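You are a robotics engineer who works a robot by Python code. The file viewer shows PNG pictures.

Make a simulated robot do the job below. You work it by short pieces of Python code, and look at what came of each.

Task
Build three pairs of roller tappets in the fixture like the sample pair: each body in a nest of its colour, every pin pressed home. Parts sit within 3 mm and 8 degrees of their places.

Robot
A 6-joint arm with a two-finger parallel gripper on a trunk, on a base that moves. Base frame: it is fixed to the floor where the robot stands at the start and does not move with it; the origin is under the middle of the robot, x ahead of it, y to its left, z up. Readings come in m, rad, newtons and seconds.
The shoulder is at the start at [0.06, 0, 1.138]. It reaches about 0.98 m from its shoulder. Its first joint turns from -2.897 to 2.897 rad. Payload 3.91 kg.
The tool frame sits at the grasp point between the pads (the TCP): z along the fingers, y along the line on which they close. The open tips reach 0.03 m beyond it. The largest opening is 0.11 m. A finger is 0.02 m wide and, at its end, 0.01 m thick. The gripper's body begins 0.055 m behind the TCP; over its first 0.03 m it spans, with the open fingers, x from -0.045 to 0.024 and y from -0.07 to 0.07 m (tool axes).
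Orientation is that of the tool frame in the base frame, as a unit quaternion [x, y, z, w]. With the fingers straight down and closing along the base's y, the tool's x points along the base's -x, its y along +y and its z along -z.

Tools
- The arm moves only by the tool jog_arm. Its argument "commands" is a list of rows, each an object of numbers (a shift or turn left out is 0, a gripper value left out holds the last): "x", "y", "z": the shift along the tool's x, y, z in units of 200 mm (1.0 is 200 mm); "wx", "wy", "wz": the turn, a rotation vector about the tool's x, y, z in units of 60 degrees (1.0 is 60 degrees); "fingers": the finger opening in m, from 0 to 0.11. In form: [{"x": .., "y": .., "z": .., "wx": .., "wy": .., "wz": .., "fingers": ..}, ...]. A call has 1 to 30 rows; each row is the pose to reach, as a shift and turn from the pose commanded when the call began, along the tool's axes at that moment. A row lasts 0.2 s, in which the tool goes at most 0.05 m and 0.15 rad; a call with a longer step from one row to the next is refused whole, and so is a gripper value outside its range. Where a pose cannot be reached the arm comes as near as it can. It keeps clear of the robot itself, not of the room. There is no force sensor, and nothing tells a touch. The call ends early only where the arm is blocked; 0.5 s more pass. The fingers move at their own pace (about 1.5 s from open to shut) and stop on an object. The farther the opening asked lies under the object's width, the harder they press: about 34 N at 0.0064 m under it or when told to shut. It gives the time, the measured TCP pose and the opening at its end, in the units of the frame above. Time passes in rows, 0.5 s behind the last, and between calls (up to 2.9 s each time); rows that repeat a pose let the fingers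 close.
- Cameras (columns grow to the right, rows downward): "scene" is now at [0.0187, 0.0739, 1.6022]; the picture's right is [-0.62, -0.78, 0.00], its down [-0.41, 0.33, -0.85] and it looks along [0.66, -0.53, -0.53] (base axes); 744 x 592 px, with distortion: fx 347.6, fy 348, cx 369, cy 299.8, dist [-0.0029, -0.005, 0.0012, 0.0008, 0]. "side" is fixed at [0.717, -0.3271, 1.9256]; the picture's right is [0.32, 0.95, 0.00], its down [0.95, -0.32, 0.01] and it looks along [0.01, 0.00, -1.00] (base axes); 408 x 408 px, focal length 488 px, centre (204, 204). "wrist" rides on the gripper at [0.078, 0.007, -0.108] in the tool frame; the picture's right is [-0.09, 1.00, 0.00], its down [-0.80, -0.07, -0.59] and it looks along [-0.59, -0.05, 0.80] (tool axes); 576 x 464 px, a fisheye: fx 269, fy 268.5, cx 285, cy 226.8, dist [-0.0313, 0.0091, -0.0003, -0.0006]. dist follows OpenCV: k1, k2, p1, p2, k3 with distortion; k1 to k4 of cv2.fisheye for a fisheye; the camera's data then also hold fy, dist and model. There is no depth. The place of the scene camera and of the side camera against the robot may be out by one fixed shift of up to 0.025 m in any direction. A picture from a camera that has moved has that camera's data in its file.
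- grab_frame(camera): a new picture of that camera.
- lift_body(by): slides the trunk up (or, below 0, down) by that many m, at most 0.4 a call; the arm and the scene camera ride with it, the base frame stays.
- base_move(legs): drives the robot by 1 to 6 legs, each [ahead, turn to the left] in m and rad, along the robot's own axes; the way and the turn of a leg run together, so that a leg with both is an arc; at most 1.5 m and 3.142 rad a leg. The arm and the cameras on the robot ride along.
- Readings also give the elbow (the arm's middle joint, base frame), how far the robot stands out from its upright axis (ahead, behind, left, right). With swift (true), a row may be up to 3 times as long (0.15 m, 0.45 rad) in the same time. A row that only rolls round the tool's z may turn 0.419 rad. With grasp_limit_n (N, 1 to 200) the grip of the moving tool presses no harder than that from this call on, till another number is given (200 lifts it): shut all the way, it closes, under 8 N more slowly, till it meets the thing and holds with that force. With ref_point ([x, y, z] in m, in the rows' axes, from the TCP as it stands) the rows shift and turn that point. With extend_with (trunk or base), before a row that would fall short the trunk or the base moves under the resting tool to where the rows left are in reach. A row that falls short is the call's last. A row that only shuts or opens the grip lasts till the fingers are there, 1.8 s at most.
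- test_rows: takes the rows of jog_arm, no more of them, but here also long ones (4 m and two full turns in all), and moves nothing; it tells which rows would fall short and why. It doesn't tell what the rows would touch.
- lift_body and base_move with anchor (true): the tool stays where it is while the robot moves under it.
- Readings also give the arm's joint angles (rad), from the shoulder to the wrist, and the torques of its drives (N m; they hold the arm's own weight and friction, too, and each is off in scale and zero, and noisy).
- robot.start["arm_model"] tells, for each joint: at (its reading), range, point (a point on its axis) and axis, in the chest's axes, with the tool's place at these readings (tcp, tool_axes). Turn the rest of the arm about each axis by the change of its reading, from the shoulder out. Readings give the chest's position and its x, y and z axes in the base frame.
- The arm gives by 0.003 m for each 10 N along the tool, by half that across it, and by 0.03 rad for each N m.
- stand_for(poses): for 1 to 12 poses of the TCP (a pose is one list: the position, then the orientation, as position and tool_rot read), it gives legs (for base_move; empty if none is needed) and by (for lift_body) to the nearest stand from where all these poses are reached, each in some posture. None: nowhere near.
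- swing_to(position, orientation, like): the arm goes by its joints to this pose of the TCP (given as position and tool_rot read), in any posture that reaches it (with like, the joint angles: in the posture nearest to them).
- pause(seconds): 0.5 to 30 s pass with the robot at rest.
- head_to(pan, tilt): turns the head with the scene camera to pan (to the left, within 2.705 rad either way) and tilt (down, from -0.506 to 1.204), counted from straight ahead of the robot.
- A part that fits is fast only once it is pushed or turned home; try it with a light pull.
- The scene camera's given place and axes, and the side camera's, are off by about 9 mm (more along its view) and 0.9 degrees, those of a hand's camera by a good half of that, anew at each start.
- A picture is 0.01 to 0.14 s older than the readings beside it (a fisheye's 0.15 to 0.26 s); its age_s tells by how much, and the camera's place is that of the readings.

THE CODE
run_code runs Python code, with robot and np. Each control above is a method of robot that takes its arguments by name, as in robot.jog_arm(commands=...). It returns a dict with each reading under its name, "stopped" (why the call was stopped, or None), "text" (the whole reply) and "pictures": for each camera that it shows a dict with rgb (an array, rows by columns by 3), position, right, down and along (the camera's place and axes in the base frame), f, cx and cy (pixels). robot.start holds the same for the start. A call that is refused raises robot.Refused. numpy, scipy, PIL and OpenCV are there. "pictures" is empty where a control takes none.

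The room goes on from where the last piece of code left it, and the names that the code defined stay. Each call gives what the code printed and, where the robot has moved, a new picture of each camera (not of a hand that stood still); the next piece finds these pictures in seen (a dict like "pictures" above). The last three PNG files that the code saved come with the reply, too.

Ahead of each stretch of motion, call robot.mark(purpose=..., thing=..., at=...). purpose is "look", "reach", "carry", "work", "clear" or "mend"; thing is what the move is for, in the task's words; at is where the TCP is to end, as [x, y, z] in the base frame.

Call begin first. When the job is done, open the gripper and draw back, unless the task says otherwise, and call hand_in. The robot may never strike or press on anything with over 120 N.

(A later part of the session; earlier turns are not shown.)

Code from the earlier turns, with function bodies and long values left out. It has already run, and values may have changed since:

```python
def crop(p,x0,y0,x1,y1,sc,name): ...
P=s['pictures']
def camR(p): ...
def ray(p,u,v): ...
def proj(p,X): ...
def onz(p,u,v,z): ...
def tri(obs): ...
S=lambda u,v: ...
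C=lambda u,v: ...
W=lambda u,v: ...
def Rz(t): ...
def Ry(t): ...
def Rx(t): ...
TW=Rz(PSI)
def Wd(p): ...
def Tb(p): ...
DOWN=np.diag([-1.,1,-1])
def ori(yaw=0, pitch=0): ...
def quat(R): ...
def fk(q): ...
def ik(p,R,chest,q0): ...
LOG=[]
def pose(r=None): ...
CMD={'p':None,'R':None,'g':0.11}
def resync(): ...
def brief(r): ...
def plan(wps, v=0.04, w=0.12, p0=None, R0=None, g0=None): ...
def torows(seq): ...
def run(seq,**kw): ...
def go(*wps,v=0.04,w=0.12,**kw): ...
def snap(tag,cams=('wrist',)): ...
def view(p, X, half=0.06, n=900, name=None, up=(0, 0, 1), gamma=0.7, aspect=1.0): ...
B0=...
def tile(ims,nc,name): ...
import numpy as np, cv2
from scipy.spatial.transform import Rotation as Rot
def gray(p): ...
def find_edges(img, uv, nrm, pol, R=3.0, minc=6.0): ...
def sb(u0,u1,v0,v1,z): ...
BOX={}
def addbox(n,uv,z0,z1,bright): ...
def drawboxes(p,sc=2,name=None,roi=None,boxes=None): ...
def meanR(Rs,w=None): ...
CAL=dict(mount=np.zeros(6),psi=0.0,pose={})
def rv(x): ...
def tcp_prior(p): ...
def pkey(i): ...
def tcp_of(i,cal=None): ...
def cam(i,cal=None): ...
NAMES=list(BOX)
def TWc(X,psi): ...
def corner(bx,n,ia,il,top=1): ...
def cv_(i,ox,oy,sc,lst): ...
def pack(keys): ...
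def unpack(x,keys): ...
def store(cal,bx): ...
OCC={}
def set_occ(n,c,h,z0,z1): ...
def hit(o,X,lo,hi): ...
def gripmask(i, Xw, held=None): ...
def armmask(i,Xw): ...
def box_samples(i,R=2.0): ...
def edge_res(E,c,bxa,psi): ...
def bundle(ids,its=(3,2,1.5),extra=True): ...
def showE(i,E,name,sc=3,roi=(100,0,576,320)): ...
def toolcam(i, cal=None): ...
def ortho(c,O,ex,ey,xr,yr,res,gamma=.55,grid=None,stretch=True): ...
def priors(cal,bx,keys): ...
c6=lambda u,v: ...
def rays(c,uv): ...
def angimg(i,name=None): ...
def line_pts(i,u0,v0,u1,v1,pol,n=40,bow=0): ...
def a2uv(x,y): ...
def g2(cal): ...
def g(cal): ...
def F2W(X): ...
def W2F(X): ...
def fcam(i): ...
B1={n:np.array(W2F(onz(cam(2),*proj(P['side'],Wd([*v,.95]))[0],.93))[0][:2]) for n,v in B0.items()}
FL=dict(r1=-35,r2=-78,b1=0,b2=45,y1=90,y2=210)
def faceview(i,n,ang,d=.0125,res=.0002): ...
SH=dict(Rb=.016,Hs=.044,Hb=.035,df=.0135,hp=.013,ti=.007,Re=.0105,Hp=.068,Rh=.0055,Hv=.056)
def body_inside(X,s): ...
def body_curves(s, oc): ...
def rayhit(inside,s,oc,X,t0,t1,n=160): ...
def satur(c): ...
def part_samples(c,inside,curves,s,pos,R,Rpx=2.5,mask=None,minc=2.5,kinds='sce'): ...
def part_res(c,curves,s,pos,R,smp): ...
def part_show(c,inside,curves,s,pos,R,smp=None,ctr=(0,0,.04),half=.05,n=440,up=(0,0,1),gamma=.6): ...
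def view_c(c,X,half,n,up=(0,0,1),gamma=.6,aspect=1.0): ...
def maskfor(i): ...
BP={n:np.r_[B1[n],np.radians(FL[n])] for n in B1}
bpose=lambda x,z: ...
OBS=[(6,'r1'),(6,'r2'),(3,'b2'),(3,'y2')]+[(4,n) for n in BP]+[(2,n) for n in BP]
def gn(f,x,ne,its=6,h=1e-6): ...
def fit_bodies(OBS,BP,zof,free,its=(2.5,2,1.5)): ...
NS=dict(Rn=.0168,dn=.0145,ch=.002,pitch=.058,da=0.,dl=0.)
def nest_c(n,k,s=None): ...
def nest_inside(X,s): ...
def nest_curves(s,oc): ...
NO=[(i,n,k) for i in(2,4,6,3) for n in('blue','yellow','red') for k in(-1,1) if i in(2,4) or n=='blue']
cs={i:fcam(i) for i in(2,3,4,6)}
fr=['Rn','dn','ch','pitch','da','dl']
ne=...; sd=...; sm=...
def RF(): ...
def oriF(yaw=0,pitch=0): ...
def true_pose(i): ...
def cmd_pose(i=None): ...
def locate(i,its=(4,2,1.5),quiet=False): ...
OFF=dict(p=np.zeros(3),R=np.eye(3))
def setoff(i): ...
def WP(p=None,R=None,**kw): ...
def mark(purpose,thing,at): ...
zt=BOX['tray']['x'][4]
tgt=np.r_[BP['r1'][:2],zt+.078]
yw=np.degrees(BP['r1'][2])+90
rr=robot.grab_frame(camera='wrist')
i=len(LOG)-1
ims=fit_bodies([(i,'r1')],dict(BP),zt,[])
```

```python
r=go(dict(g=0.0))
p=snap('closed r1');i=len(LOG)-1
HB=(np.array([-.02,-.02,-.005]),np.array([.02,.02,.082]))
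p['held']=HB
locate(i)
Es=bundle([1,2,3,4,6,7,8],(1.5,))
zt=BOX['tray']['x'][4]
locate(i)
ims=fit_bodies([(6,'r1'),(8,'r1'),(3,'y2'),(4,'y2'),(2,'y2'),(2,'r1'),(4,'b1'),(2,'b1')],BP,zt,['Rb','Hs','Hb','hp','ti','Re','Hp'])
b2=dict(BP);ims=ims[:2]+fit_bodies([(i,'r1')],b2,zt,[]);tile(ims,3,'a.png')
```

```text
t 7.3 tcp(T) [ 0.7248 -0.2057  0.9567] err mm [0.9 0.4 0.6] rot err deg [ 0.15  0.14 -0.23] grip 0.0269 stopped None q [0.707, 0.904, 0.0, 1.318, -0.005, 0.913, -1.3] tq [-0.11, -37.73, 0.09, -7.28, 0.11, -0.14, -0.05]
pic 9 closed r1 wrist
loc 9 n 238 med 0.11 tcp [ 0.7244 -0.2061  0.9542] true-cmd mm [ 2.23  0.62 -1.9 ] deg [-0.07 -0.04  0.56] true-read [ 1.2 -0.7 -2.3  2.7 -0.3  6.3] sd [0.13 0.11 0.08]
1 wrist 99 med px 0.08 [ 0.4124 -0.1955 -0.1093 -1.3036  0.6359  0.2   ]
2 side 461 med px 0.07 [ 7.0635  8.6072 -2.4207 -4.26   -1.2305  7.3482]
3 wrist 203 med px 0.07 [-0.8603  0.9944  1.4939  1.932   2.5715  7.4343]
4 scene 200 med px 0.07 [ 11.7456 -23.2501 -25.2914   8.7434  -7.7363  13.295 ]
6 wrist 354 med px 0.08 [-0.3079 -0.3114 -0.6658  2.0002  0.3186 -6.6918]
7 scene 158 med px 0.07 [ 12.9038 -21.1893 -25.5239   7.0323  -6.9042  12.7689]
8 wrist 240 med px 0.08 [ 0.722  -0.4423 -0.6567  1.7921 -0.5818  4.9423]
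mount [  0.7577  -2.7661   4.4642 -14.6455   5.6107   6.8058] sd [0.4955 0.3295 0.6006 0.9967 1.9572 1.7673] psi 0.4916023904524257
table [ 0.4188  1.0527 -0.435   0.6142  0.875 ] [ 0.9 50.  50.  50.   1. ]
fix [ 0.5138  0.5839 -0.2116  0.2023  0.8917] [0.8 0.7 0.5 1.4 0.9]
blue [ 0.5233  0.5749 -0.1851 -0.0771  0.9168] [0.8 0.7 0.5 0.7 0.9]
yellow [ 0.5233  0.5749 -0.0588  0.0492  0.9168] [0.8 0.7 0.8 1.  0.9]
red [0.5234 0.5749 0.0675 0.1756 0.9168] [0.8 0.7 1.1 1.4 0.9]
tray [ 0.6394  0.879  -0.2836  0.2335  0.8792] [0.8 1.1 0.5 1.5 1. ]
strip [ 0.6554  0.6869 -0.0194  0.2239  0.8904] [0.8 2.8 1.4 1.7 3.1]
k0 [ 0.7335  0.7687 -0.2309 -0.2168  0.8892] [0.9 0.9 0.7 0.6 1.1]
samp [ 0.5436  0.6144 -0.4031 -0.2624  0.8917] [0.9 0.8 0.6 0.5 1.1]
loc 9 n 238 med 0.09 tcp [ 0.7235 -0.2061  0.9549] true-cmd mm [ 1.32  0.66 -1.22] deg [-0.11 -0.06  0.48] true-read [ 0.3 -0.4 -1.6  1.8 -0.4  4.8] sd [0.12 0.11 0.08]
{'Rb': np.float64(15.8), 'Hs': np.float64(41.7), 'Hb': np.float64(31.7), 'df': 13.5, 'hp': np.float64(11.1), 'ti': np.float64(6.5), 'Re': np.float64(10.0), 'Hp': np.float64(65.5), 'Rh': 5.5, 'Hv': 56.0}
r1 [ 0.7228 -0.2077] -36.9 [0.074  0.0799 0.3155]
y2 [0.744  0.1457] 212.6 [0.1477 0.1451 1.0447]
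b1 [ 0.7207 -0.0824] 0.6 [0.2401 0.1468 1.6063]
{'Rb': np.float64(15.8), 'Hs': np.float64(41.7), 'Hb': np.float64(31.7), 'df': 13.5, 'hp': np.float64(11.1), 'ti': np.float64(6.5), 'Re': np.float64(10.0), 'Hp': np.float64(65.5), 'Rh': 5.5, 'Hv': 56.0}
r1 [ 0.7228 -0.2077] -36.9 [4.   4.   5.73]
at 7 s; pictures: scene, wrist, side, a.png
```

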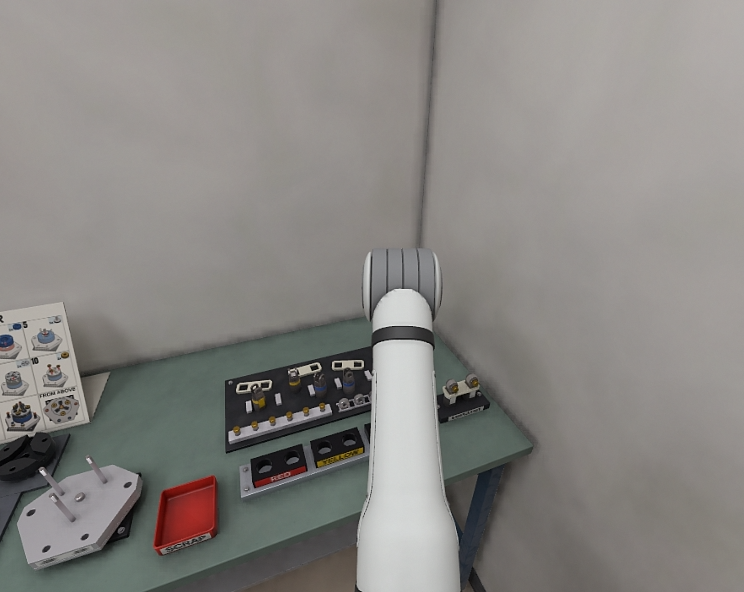

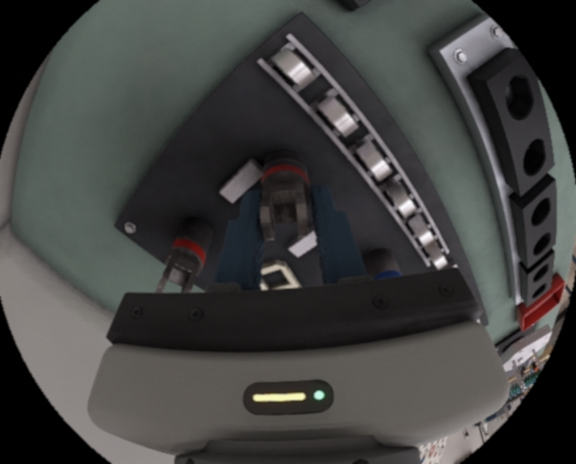

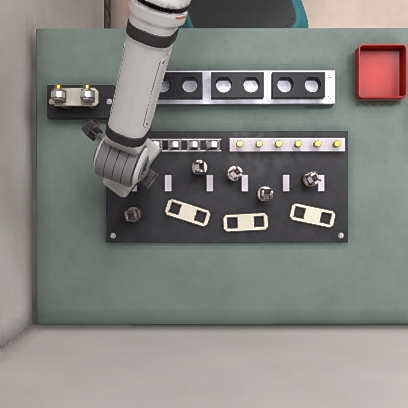

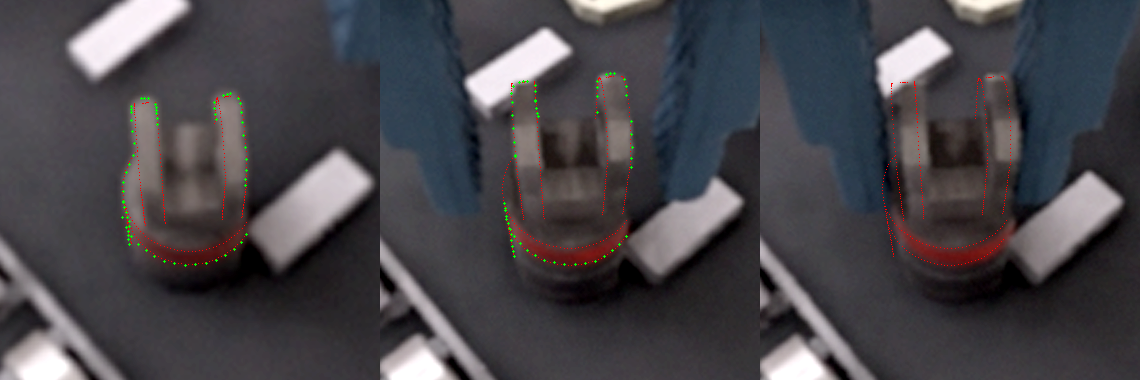

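```python
p=snap('closed r1 b');i=len(LOG)-1
ims=[]
for j in(8,9,i):
    c=toolcam(j);ims.append(ortho(c,[0.01,0,0],[0,1,0],[0,0,-1],(-.035,.035),(-.075,.04),.00014,grid=.005))
tile(ims,3,'a.png');print(r['text'])
```

```text
pic 10 closed r1 b wrist
time: 7.3
position: [0.621, -0.4267, 0.9567]
tool_rot: [-0.294, 0.956, -0.003, 0.0]
grip_width: 0.0269
joint angles: [0.707, 0.904, 0.0, 1.318, -0.005, 0.913, -1.3]
joint torques: [-0.11, -37.73, 0.09, -7.28, 0.11, -0.14, -0.05]
elbow: [0.3777, -0.2191, 1.3546]
joints allow a turn about the tool's z of: [4.189, -1.571]
trunk travel left (down, up): [-0.563, 0.047]
robot x, y, heading: [0.0628, -0.0007, 0.004]
stands out: [0.617, 0.26, 0.263, 0.486]
chest position: [0.0621, -0.0008, 1.1397]
chest axes: [[1.0, 0.0002, -0.0001], [-0.0002, 1.0, 0.0], [0.0001, 0.0, 1.0]]
head pan, tilt: [-0.674, 0.555]
at 7 s; pictures: a.png
```

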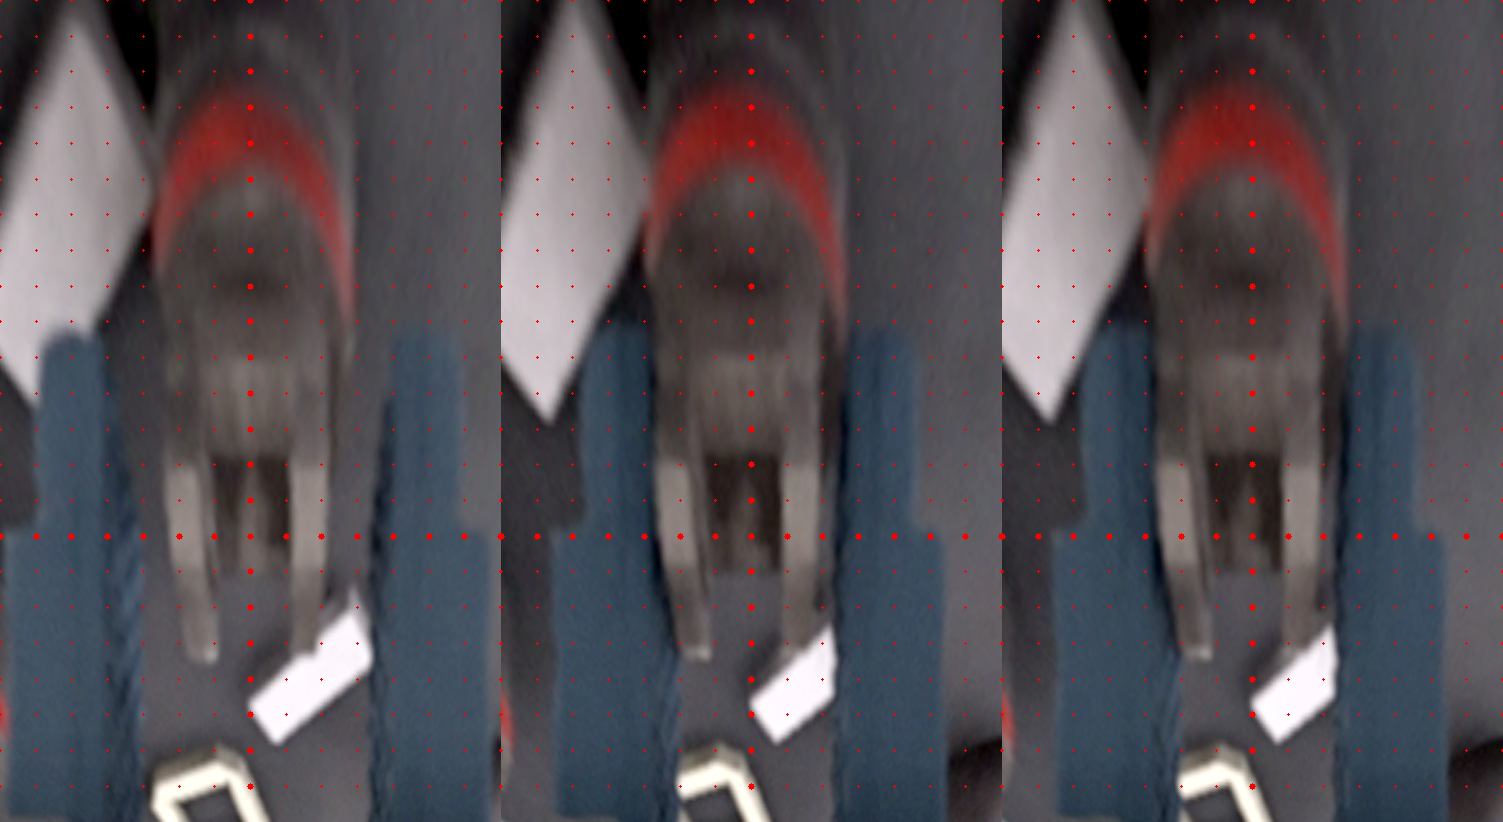

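```python
setoff(9)
p9,R9=true_pose(9)
ey=R9[:,1]
tgt=np.r_[BP['r1'][:2],p9[2]+.006]-ey*0.0006
mark('mend','red body',tgt)
r=go(dict(g=.034,n=2),WP(tgt,n=2),dict(g=0.0,n=3))
p=snap('closed r1 c');i=len(LOG)-1;p['held']=HB
locate(i)
ims=[]
for j in(9,i):
    c=toolcam(j);ims.append(ortho(c,[0.01,0,0],[0,1,0],[0,0,-1],(-.035,.035),(-.075,.04),.00014,grid=.005))
tile(ims,2,'a.png')
```

```text
t 9.7 tcp(T) [ 0.7233 -0.2077  0.962 ] err mm [-0.4  0.4 -0.1] rot err deg [ 0.04  0.11 -0.34] grip 0.0215 stopped None q [0.71, 0.899, 0.0, 1.312, -0.005, 0.927, -1.304] tq [-0.16, -37.46, 0.16, -7.2, 0.12, 0.01, -0.04]
pic 11 closed r1 c wrist
loc 11 n 257 med 0.10 tcp [ 0.7234 -0.2082  0.9609] true-cmd mm [ 1.44  0.46 -1.22] deg [-0.02 -0.05  0.47] true-read [ 0.6 -0.8 -0.9  1.5 -2.9  2.8] sd [0.13 0.09 0.08]
at 10 s; pictures: scene, wrist, side, a.png
```

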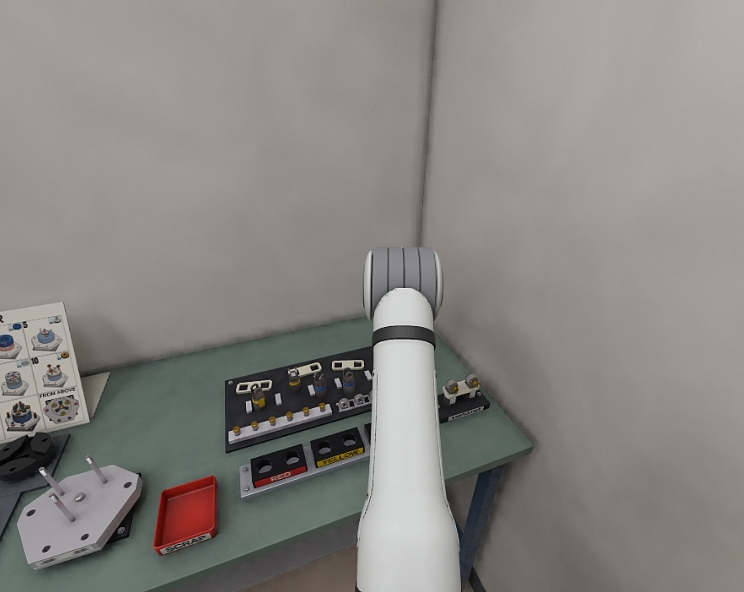

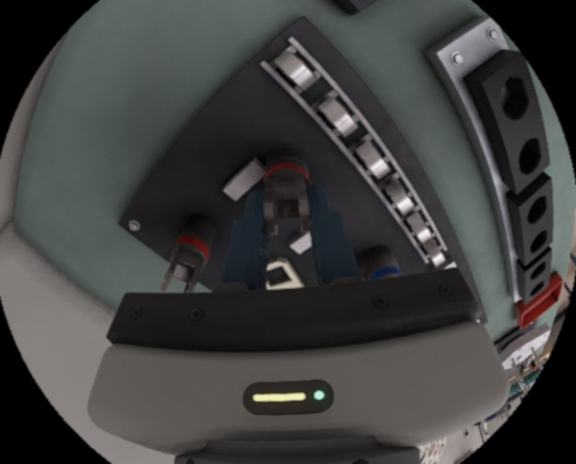

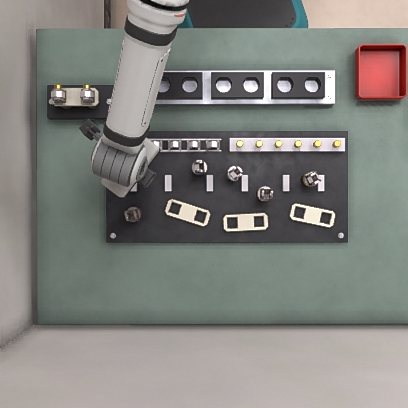

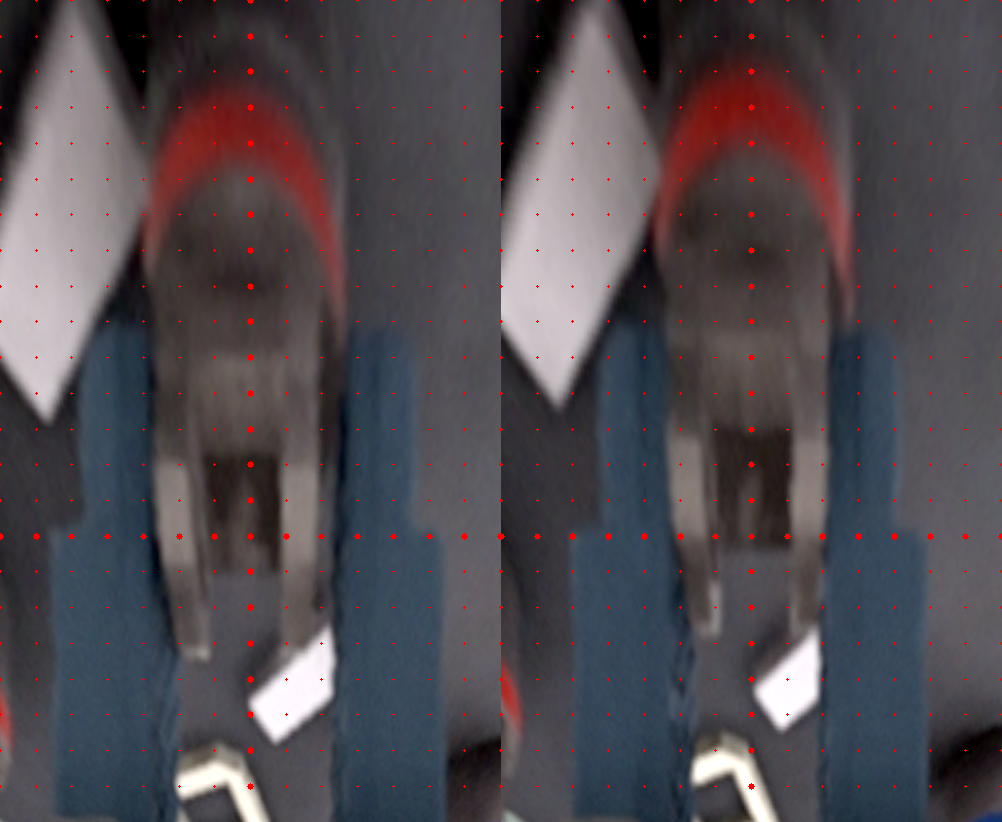

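```python
def inhand_body(i,n):
    h=LOG[i].pop('held',None);b=dict(BP);ims=fit_bodies([(i,n)],b,BOX['tray']['x'][4],[]);LOG[i]['held']=h
    p,R=true_pose(i);pos,Rb=bpose(b[n],BOX['tray']['x'][4]);H=(R.T@(pos-p),R.T@Rb);print('in hand mm',H[0]*1000,'yaw',np.degrees(np.arctan2(H[1][1,0],H[1][0,0])));return H,ims
H,ims=inhand_body(11,'r1');tile(ims,1,'a.png')
OCC.pop('r1');setoff(11)
def ease(p0,R0,p1,R1,zc,g=None,v=.045,w=.14,up=.03,dn=.02):
    # one flowing arc: rise, travel at height zc, sink; returns waypoints in the calibrated frame
    p0=np.array(p0,float);p1=np.array(p1,float);rvv=Rot.from_matrix(R0.T@R1).as_rotvec();s=np.linspace(0,1,400)
    sm=lambda x:(lambda y:y*y*(3-2*y))(np.clip(x,0,1))
    h=sm((s-.10)/.80);z=np.where(s<.5,p0[2]+(zc-p0[2])*np.sin(np.clip(s/.3,0,1)*np.pi/2),p1[2]+(zc-p1[2])*np.sin(np.clip((1-s)/.3,0,1)*np.pi/2))
    Pp=np.c_[p0[:2]+(p1[:2]-p0[:2])*h[:,None],z];hr=sm((s-.07)/.86)
    dt=np.maximum(np.linalg.norm(np.diff(Pp,axis=0),axis=1)/v,np.diff(hr)*np.linalg.norm(rvv)/w)
    dist=np.r_[0,np.cumsum(np.linalg.norm(np.diff(Pp,axis=0),axis=1))];dm=(dist[1:]+dist[:-1])/2
    dt=np.maximum(dt,np.diff(dist)/(.008+.9*np.minimum(dm,dist[-1]-dm)))
    T=np.r_[0,np.cumsum(dt)];n=int(np.ceil(T[-1]));si=np.interp(np.arange(1,n+1)/n*T[-1],T,s)
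    out=[]
    for x in si:
        d=WP([np.interp(x,s,Pp[:,k]) for k in range(3)],R0@rv(rvv*np.interp(x,s,hr)),v=.0499,w=.1499)
        if g is not None: d['g']=g if not isinstance(g,tuple) else (g[0] if x<.25 else g[1])
        out.append(d)
    return out
def here():
    pc,Rc=cmd_pose();return pc+OFF['p'],OFF['R']@Rc
Rn=oriF(-90);nest=nest_c('red',-1);hov=nest+[0,0,.025+.008]-Rn@H[0]
mark('carry','red body',nest-Rn@H[0])
wps=ease(*here(),hov,Rn,1.06);print(len(wps))
r=go(*wps)
p=snap('r1 over nest');i=len(LOG)-1;p['held']=HB
locate(i);print(hov)
```

```text
{'Rb': np.float64(15.8), 'Hs': np.float64(41.7), 'Hb': np.float64(31.7), 'df': 13.5, 'hp': np.float64(11.1), 'ti': np.float64(6.5), 'Re': np.float64(10.0), 'Hp': np.float64(65.5), 'Rh': 5.5, 'Hv': 56.0}
r1 [ 0.7239 -0.2089] -34.3 [0.0888 0.0941 0.7463]
in hand mm [ 0.2784 -0.5383 81.6432] yaw -93.15867140419137
22
t 14.5 tcp(T) [0.5448 0.0938 1.0059] err mm [-2.5  2.4 -1.7] rot err deg [ 0.04  0.04 -0.08] grip 0.0215 stopped None q [0.199, 0.396, 0.0, 2.135, 0.003, 0.611, 1.691] tq [0.08, -25.69, 0.0, -6.2, 0.21, -0.09, -0.09]
pic 12 r1 over nest wrist
loc 12 n 262 med 0.17 tcp [0.5445 0.0973 1.0083] true-cmd mm [-3.67  4.99  0.74] deg [0.05 0.23 0.32] true-read [-0.2  2.5  1.8  1.1  2.6  4.2] sd [0.1  0.18 0.11]
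[0.5496 0.0927 1.0064]
at 15 s; pictures: scene, wrist, side, a.png
```

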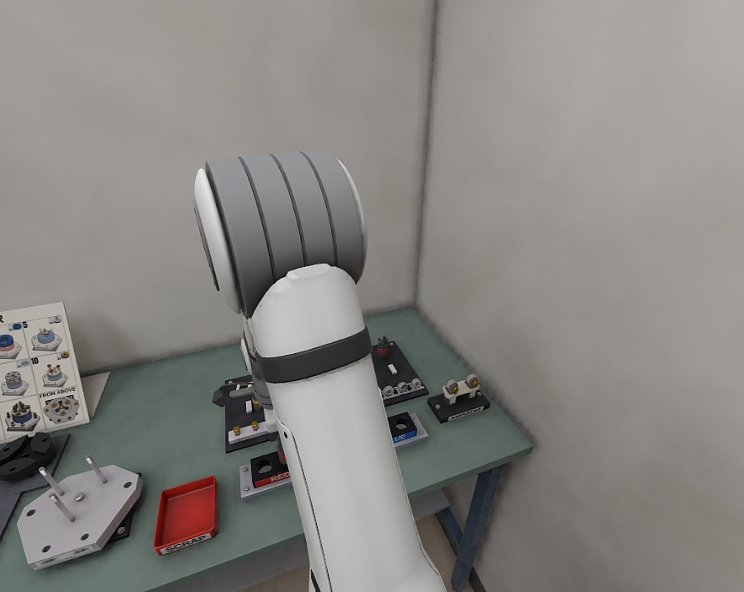

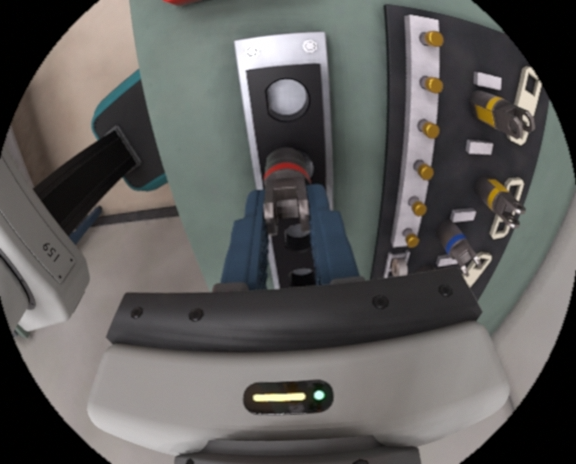

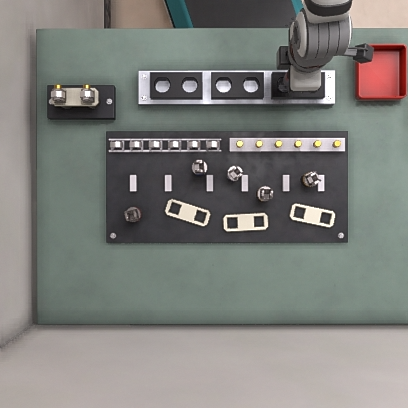

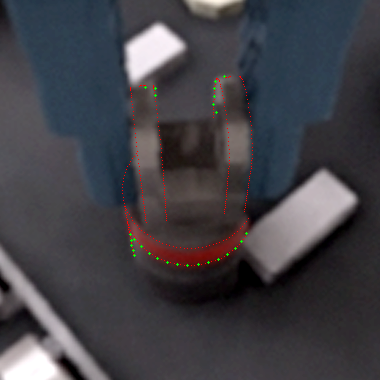

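```python
BA=[1,2,3,4,6,7,8,11,12]
Es=bundle(BA,(2,1.5));zt=BOX['tray']['x'][4]
showE(12,Es[12],'a.png')
def inhand(i,H,free=(0,1),Rpx=(2,1.5)):
    c=toolcam(i);pos,Rb=H[0].copy(),H[1].copy();h=LOG[i].pop('held',None);t,R=tcp_of(i)
    for R_ in Rpx:
        q=part_samples(c,body_inside,body_curves,SH,pos,Rb,R_,lambda X:gripmask(i,X@R.T+t))
        def f(x):
            d=np.zeros(3);d[list(free)]=x;return np.r_[part_res(c,body_curves,SH,pos+d,Rb,q)/.4,x/.003]
        x,sd=gn(f,np.zeros(len(free)),len(q[0]));pos[list(free)]+=x
    LOG[i]['held']=h;print('in hand',pos*1000,len(q[0]))
    return (pos,Rb),part_show(c,body_inside,body_curves,SH,pos,Rb,q,(0,0,.03),.04,700,(0,0,-1))
p11,R11=true_pose(11);RBH=oriF(-90).T@Rz(np.pi)
H0=(np.array([0,0,p11[2]-zt]),RBH)
H1,im1=inhand(11,H0);H2,im2=inhand(12,H0);tile([im1,im2],2,'b.png')
p12,R12=locate(12);print(p12+R12@H2[0],nest_c('red',-1))
```

```text
1 wrist 98 med px 0.09 [ 0.6449 -0.2135 -0.3512 -1.1309  0.6386 -0.2822]
2 side 460 med px 0.08 [ 2.6373  8.738  -6.0441 -5.3566 -4.2103  5.6889]
3 wrist 203 med px 0.08 [-0.4145  1.2276  1.154   0.6585  1.0525  5.9402]
4 scene 201 med px 0.06 [ 13.722  -25.6819 -28.6097   9.0155  -8.8973  12.2496]
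6 wrist 350 med px 0.09 [-0.6214 -0.2953 -0.8656  1.4551  2.0695 -8.4934]
7 scene 156 med px 0.05 [ 14.6333 -24.1486 -30.1679   7.8241  -9.2707  11.837 ]
8 wrist 239 med px 0.08 [ 0.3511 -0.433  -0.4398  1.1394  0.9837  3.129 ]
11 wrist 272 med px 0.09 [ 0.2623 -0.7591 -0.7657  0.5152 -1.2672  1.0679]
12 wrist 257 med px 0.07 [-0.2607  0.5234  1.3475  0.5621  2.3247  3.7533]
mount [  1.2365  -2.7616   4.4168 -14.4312   3.7816   6.7529] sd [0.437  0.296  0.5848 0.8417 1.5082 1.4908] psi 0.39504677832747687
table [ 0.4203  1.0527 -0.435   0.6142  0.8766] [ 0.6 50.  50.  50.   0.7]
fix [ 0.5144  0.5842 -0.212   0.1997  0.8929] [0.5 0.4 0.4 0.7 0.7]
blue [ 0.5236  0.5752 -0.1857 -0.0782  0.9177] [0.5 0.4 0.4 0.4 0.7]
yellow [ 0.5237  0.5752 -0.06    0.0475  0.9177] [0.5 0.4 0.4 0.5 0.7]
red [0.5236 0.5752 0.0656 0.1731 0.9177] [0.5 0.4 0.6 0.7 0.7]
tray [ 0.6394  0.8777 -0.2838  0.2309  0.8805] [0.4 0.6 0.4 0.8 0.7]
strip [ 0.6555  0.6839 -0.0202  0.2205  0.8946] [0.5 0.8 0.8 0.8 1.1]
k0 [ 0.7328  0.768  -0.2313 -0.2173  0.8903] [0.6 0.6 0.6 0.5 0.8]
samp [ 0.5442  0.6145 -0.4025 -0.2626  0.8932] [0.6 0.5 0.6 0.4 0.9]
in hand [ 0.823  -0.7231 80.4829] 31
in hand [ 0.8459 -0.3828 80.4829] 33
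loc 12 n 256 med 0.07 tcp [0.5449 0.0952 1.0079] true-cmd mm [-3.09  3.1   0.35] deg [0.01 0.2  0.29] true-read [-0.2  0.6  1.4  0.4  2.5  3.7] sd [0.1  0.22 0.1 ]
[0.5442 0.0961 0.9275] [0.5493 0.0908 0.8929]
at 15 s; pictures: a.png, b.png
```

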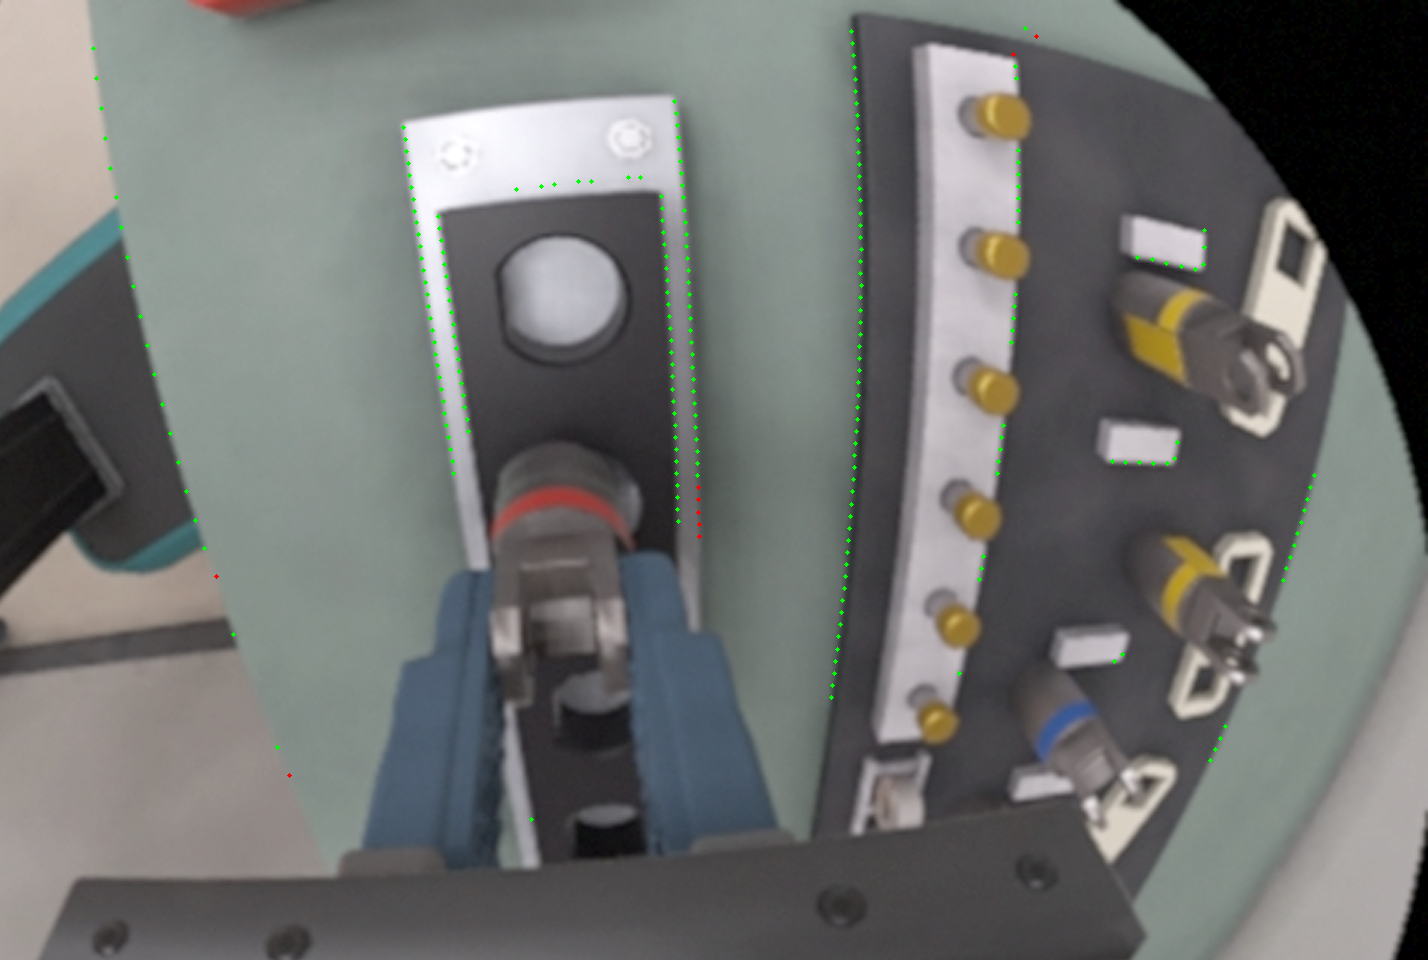

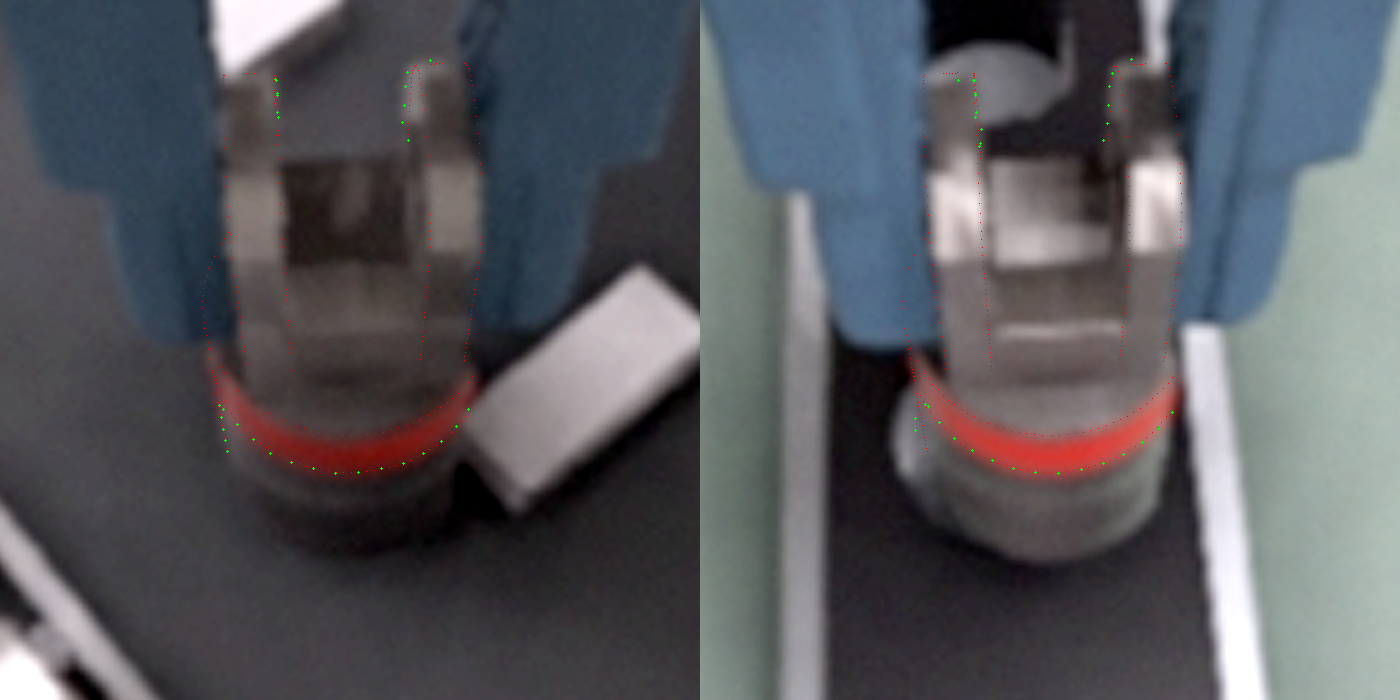

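```python
Es=bundle(BA,(9,7,4,2,1.5));zt=BOX['tray']['x'][4]
showE(12,Es[12],'a.png')
p11,R11=true_pose(11)
H0=(np.array([0,0,p11[2]-zt]),RBH)
H2,im2=inhand(12,H0)
p12,R12=locate(12);print(p12+R12@H2[0],nest_c('red',-1))
c=fcam(12)
tile([part_show(c,nest_inside,nest_curves,NS,nest_c('red',k),np.eye(3),None,(0,0,.012),.03,600,(0,-1,0)) for k in(1,-1)],2,'b.png')
```

```text
1 wrist 99 med px 0.11 [ 0.9529 -0.3317 -0.4324 -1.8738 -0.0555 -0.6232]
2 side 455 med px 0.08 [  3.5528   7.6488 -10.7029  -5.312   -1.7959   5.5873]
3 wrist 205 med px 0.09 [0.0603 0.8156 1.122  0.0551 0.4093 5.936 ]
4 scene 196 med px 0.05 [ 15.6353 -26.6662 -32.1647   7.1616  -9.6291  10.7635]
6 wrist 351 med px 0.08 [-0.9024 -0.3258 -1.1107  1.3538  2.6668 -8.2345]
7 scene 151 med px 0.04 [ 16.5856 -24.9185 -33.0862   5.7607  -9.4976  10.2913]
8 wrist 241 med px 0.08 [-0.0457 -0.4757 -0.242   0.9241  1.0639  3.3135]
11 wrist 273 med px 0.09 [-0.1227 -0.7932 -0.599   0.2802 -1.1012  1.3048]
12 wrist 315 med px 0.06 [0.0136 1.1643 1.3551 1.2977 1.88   4.2716]
mount [  1.5817  -2.6999   4.2222 -14.2534   3.4652   7.0219] sd [0.4371 0.2984 0.5865 0.8728 1.5044 1.4911] psi 0.3895305701564997
table [ 0.4209  1.0527 -0.435   0.6142  0.8779] [ 0.6 50.  50.  50.   0.7]
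fix [ 0.5146  0.5841 -0.2127  0.1968  0.8941] [0.5 0.4 0.4 0.7 0.7]
blue [ 0.5238  0.5752 -0.1865 -0.0796  0.9187] [0.5 0.4 0.4 0.4 0.7]
yellow [ 0.5238  0.5752 -0.0614  0.0455  0.9187] [0.5 0.4 0.4 0.5 0.7]
red [0.5238 0.5751 0.0637 0.1706 0.9187] [0.5 0.4 0.6 0.7 0.7]
tray [ 0.6391  0.876  -0.2841  0.2275  0.8821] [0.4 0.6 0.4 0.8 0.7]
strip [ 0.6551  0.6833 -0.0221  0.2174  0.8959] [0.5 0.6 0.8 0.7 1. ]
k0 [ 0.732   0.767  -0.2319 -0.2181  0.8916] [0.7 0.6 0.6 0.4 0.8]
samp [ 0.5442  0.6144 -0.4024 -0.2631  0.8944] [0.6 0.5 0.6 0.4 0.9]
in hand [ 1.5882 -0.3804 79.1185] 30
loc 12 n 315 med 0.07 tcp [0.545  0.0959 1.0079] true-cmd mm [-3.02  3.78  0.36] deg [0.06 0.19 0.32] true-read [0.  1.2 1.4 1.1 2.  4.2] sd [0.09 0.14 0.09]
[0.5442 0.0976 0.9288] [0.5494 0.0886 0.8941]
at 15 s; pictures: a.png, b.png
```

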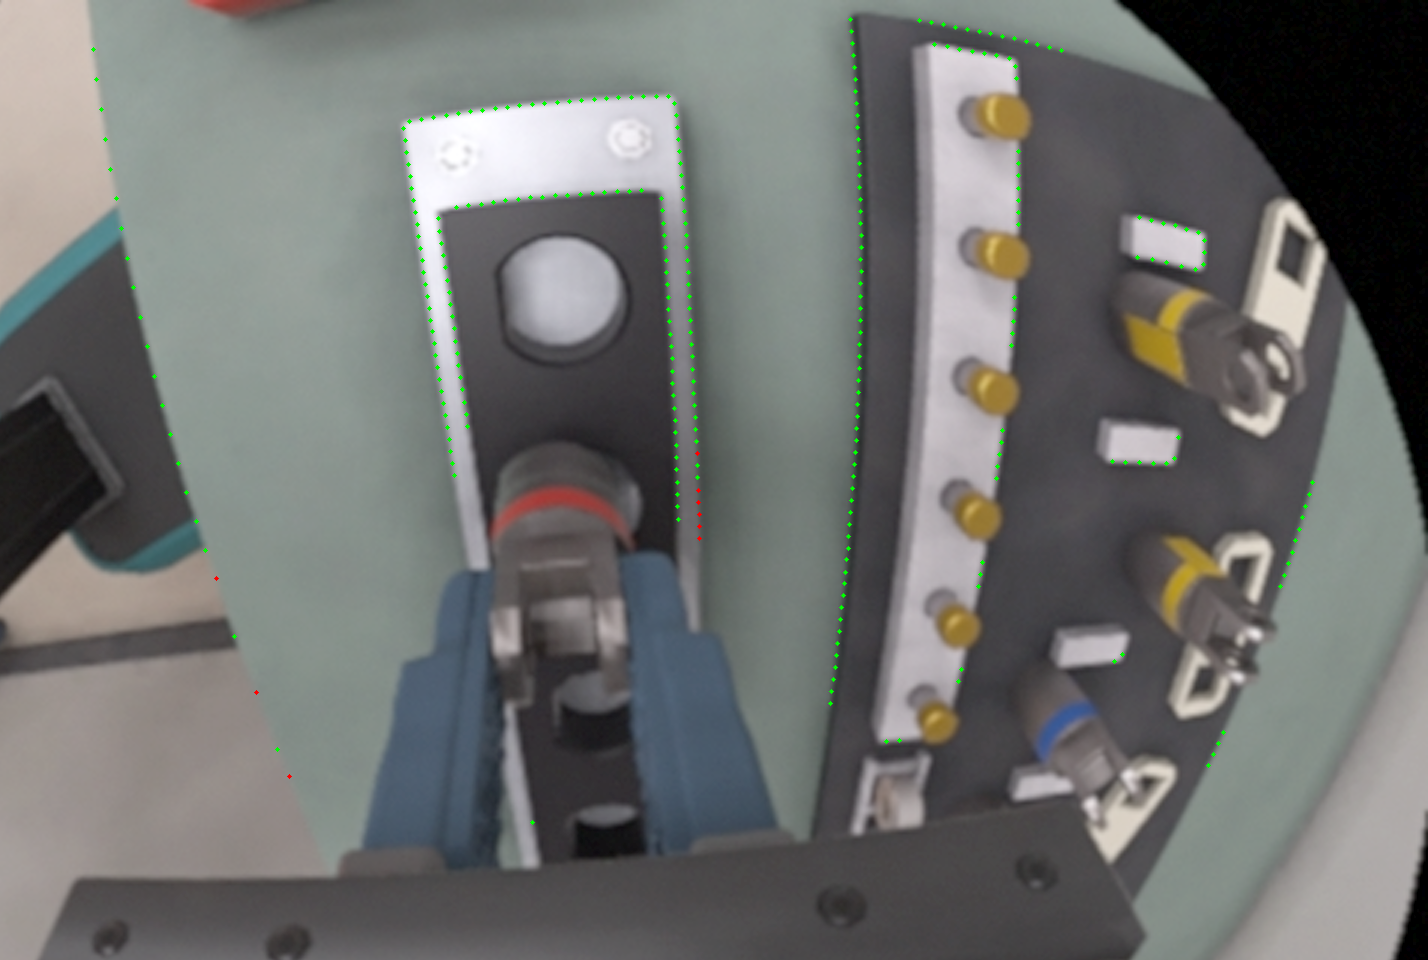

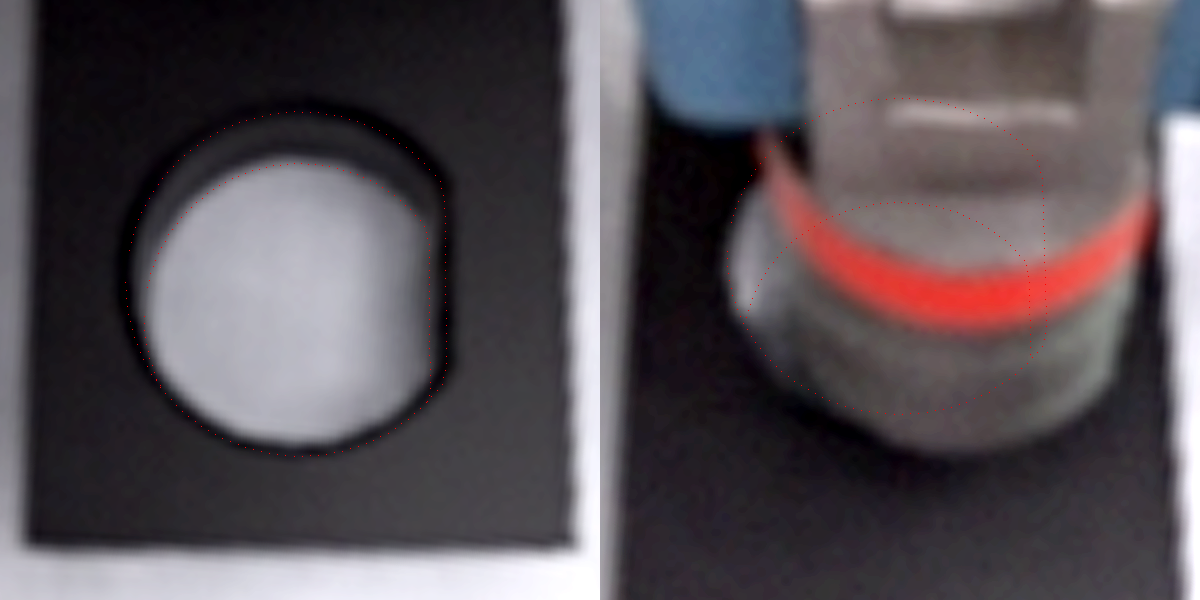

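```python
def fit_nests(NO,fr=('Rn','dn','ch','pitch','da','dl')):
    cs={i:fcam(i) for i,n,k in NO}
    for it in range(3):
        sm=[part_samples(cs[i],nest_inside,nest_curves,NS,nest_c(n,k),np.eye(3),2,maskfor(i),8) for i,n,k in NO];ne=sum(len(s[0]) for s in sm);x0=np.array([NS[k] for k in fr])
        def f(x):
            s=dict(NS,**dict(zip(fr,x)));return np.r_[np.concatenate([part_res(cs[i],nest_curves,s,nest_c(n,k,s),np.eye(3),q)/.3 for (i,n,k),q in zip(NO,sm)]),(x-x0)/.003]
        x,sd=gn(f,x0,ne);NS.update(zip(fr,x))
    print({k:round(v*1000,2) for k,v in NS.items()})
    return [part_show(cs[i],nest_inside,nest_curves,NS,nest_c(n,k),np.eye(3),q,(0,0,.012),.03,370,(1,0,0)) for (i,n,k),q in zip(NO,sm)]
NS['ch']=.002
ims=fit_nests([(12,'red',1)]+[(i,'blue',k) for i in(3,6,8) for k in(-1,1)]+[(2,n,k) for n in('blue','yellow','red') for k in(-1,1)]);tile(ims[:8],4,'a.png')
for n in BP: BP[n][:2]=W2F(onz(cam(2),*proj(P['side'],Wd([*B0[n],.95]))[0],zt+.052))[0][:2]
OBS=[(6,'r1'),(8,'r1'),(12,'y2'),(12,'y1'),(12,'b2'),(3,'y2'),(8,'r2'),(11,'r2')]+[(4,n) for n in ('b1','b2','y1','y2')]+[(2,n) for n in BP]
ims=fit_bodies(OBS,BP,zt,['Rb','Hs','Hb','hp','ti','Re','Hp'],its=(3,2.5,2,1.5));tile(ims[:12],4,'b.png')
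H2,im2=inhand(12,H0);tile([im2],1,'c.png')
print(p12+R12@H2[0],nest_c('red',-1))
```

```text
{'Rn': np.float64(15.93), 'dn': np.float64(13.4), 'ch': np.float64(1.19), 'pitch': np.float64(55.93), 'da': np.float64(-0.24), 'dl': np.float64(-0.11)}
{'Rb': np.float64(15.7), 'Hs': np.float64(40.7), 'Hb': np.float64(32.5), 'df': 13.5, 'hp': np.float64(10.9), 'ti': np.float64(6.4), 'Re': np.float64(9.5), 'Hp': np.float64(65.4), 'Rh': 5.5, 'Hv': 56.0}
r1 [ 0.7213 -0.2092] -36.9 [0.0591 0.0635 0.3371]
y2 [0.7427 0.1413] 209.4 [0.1107 0.0606 0.6966]
y1 [0.7725 0.0482] 84.6 [0.1374 0.0954 0.763 ]
b2 [ 0.7312 -0.0125] 39.6 [0.1391 0.1185 1.3017]
r2 [ 0.8146 -0.2205] -76.0 [0.1313 0.0694 0.4612]
b1 [ 0.7187 -0.0848] 0.1 [0.2195 0.1501 1.6249]
in hand [ 1.8693 -0.2952 79.1185] 28
[0.5443 0.0978 0.9288] [0.5492 0.0891 0.8941]
at 15 s; pictures: a.png, b.png, c.png
```

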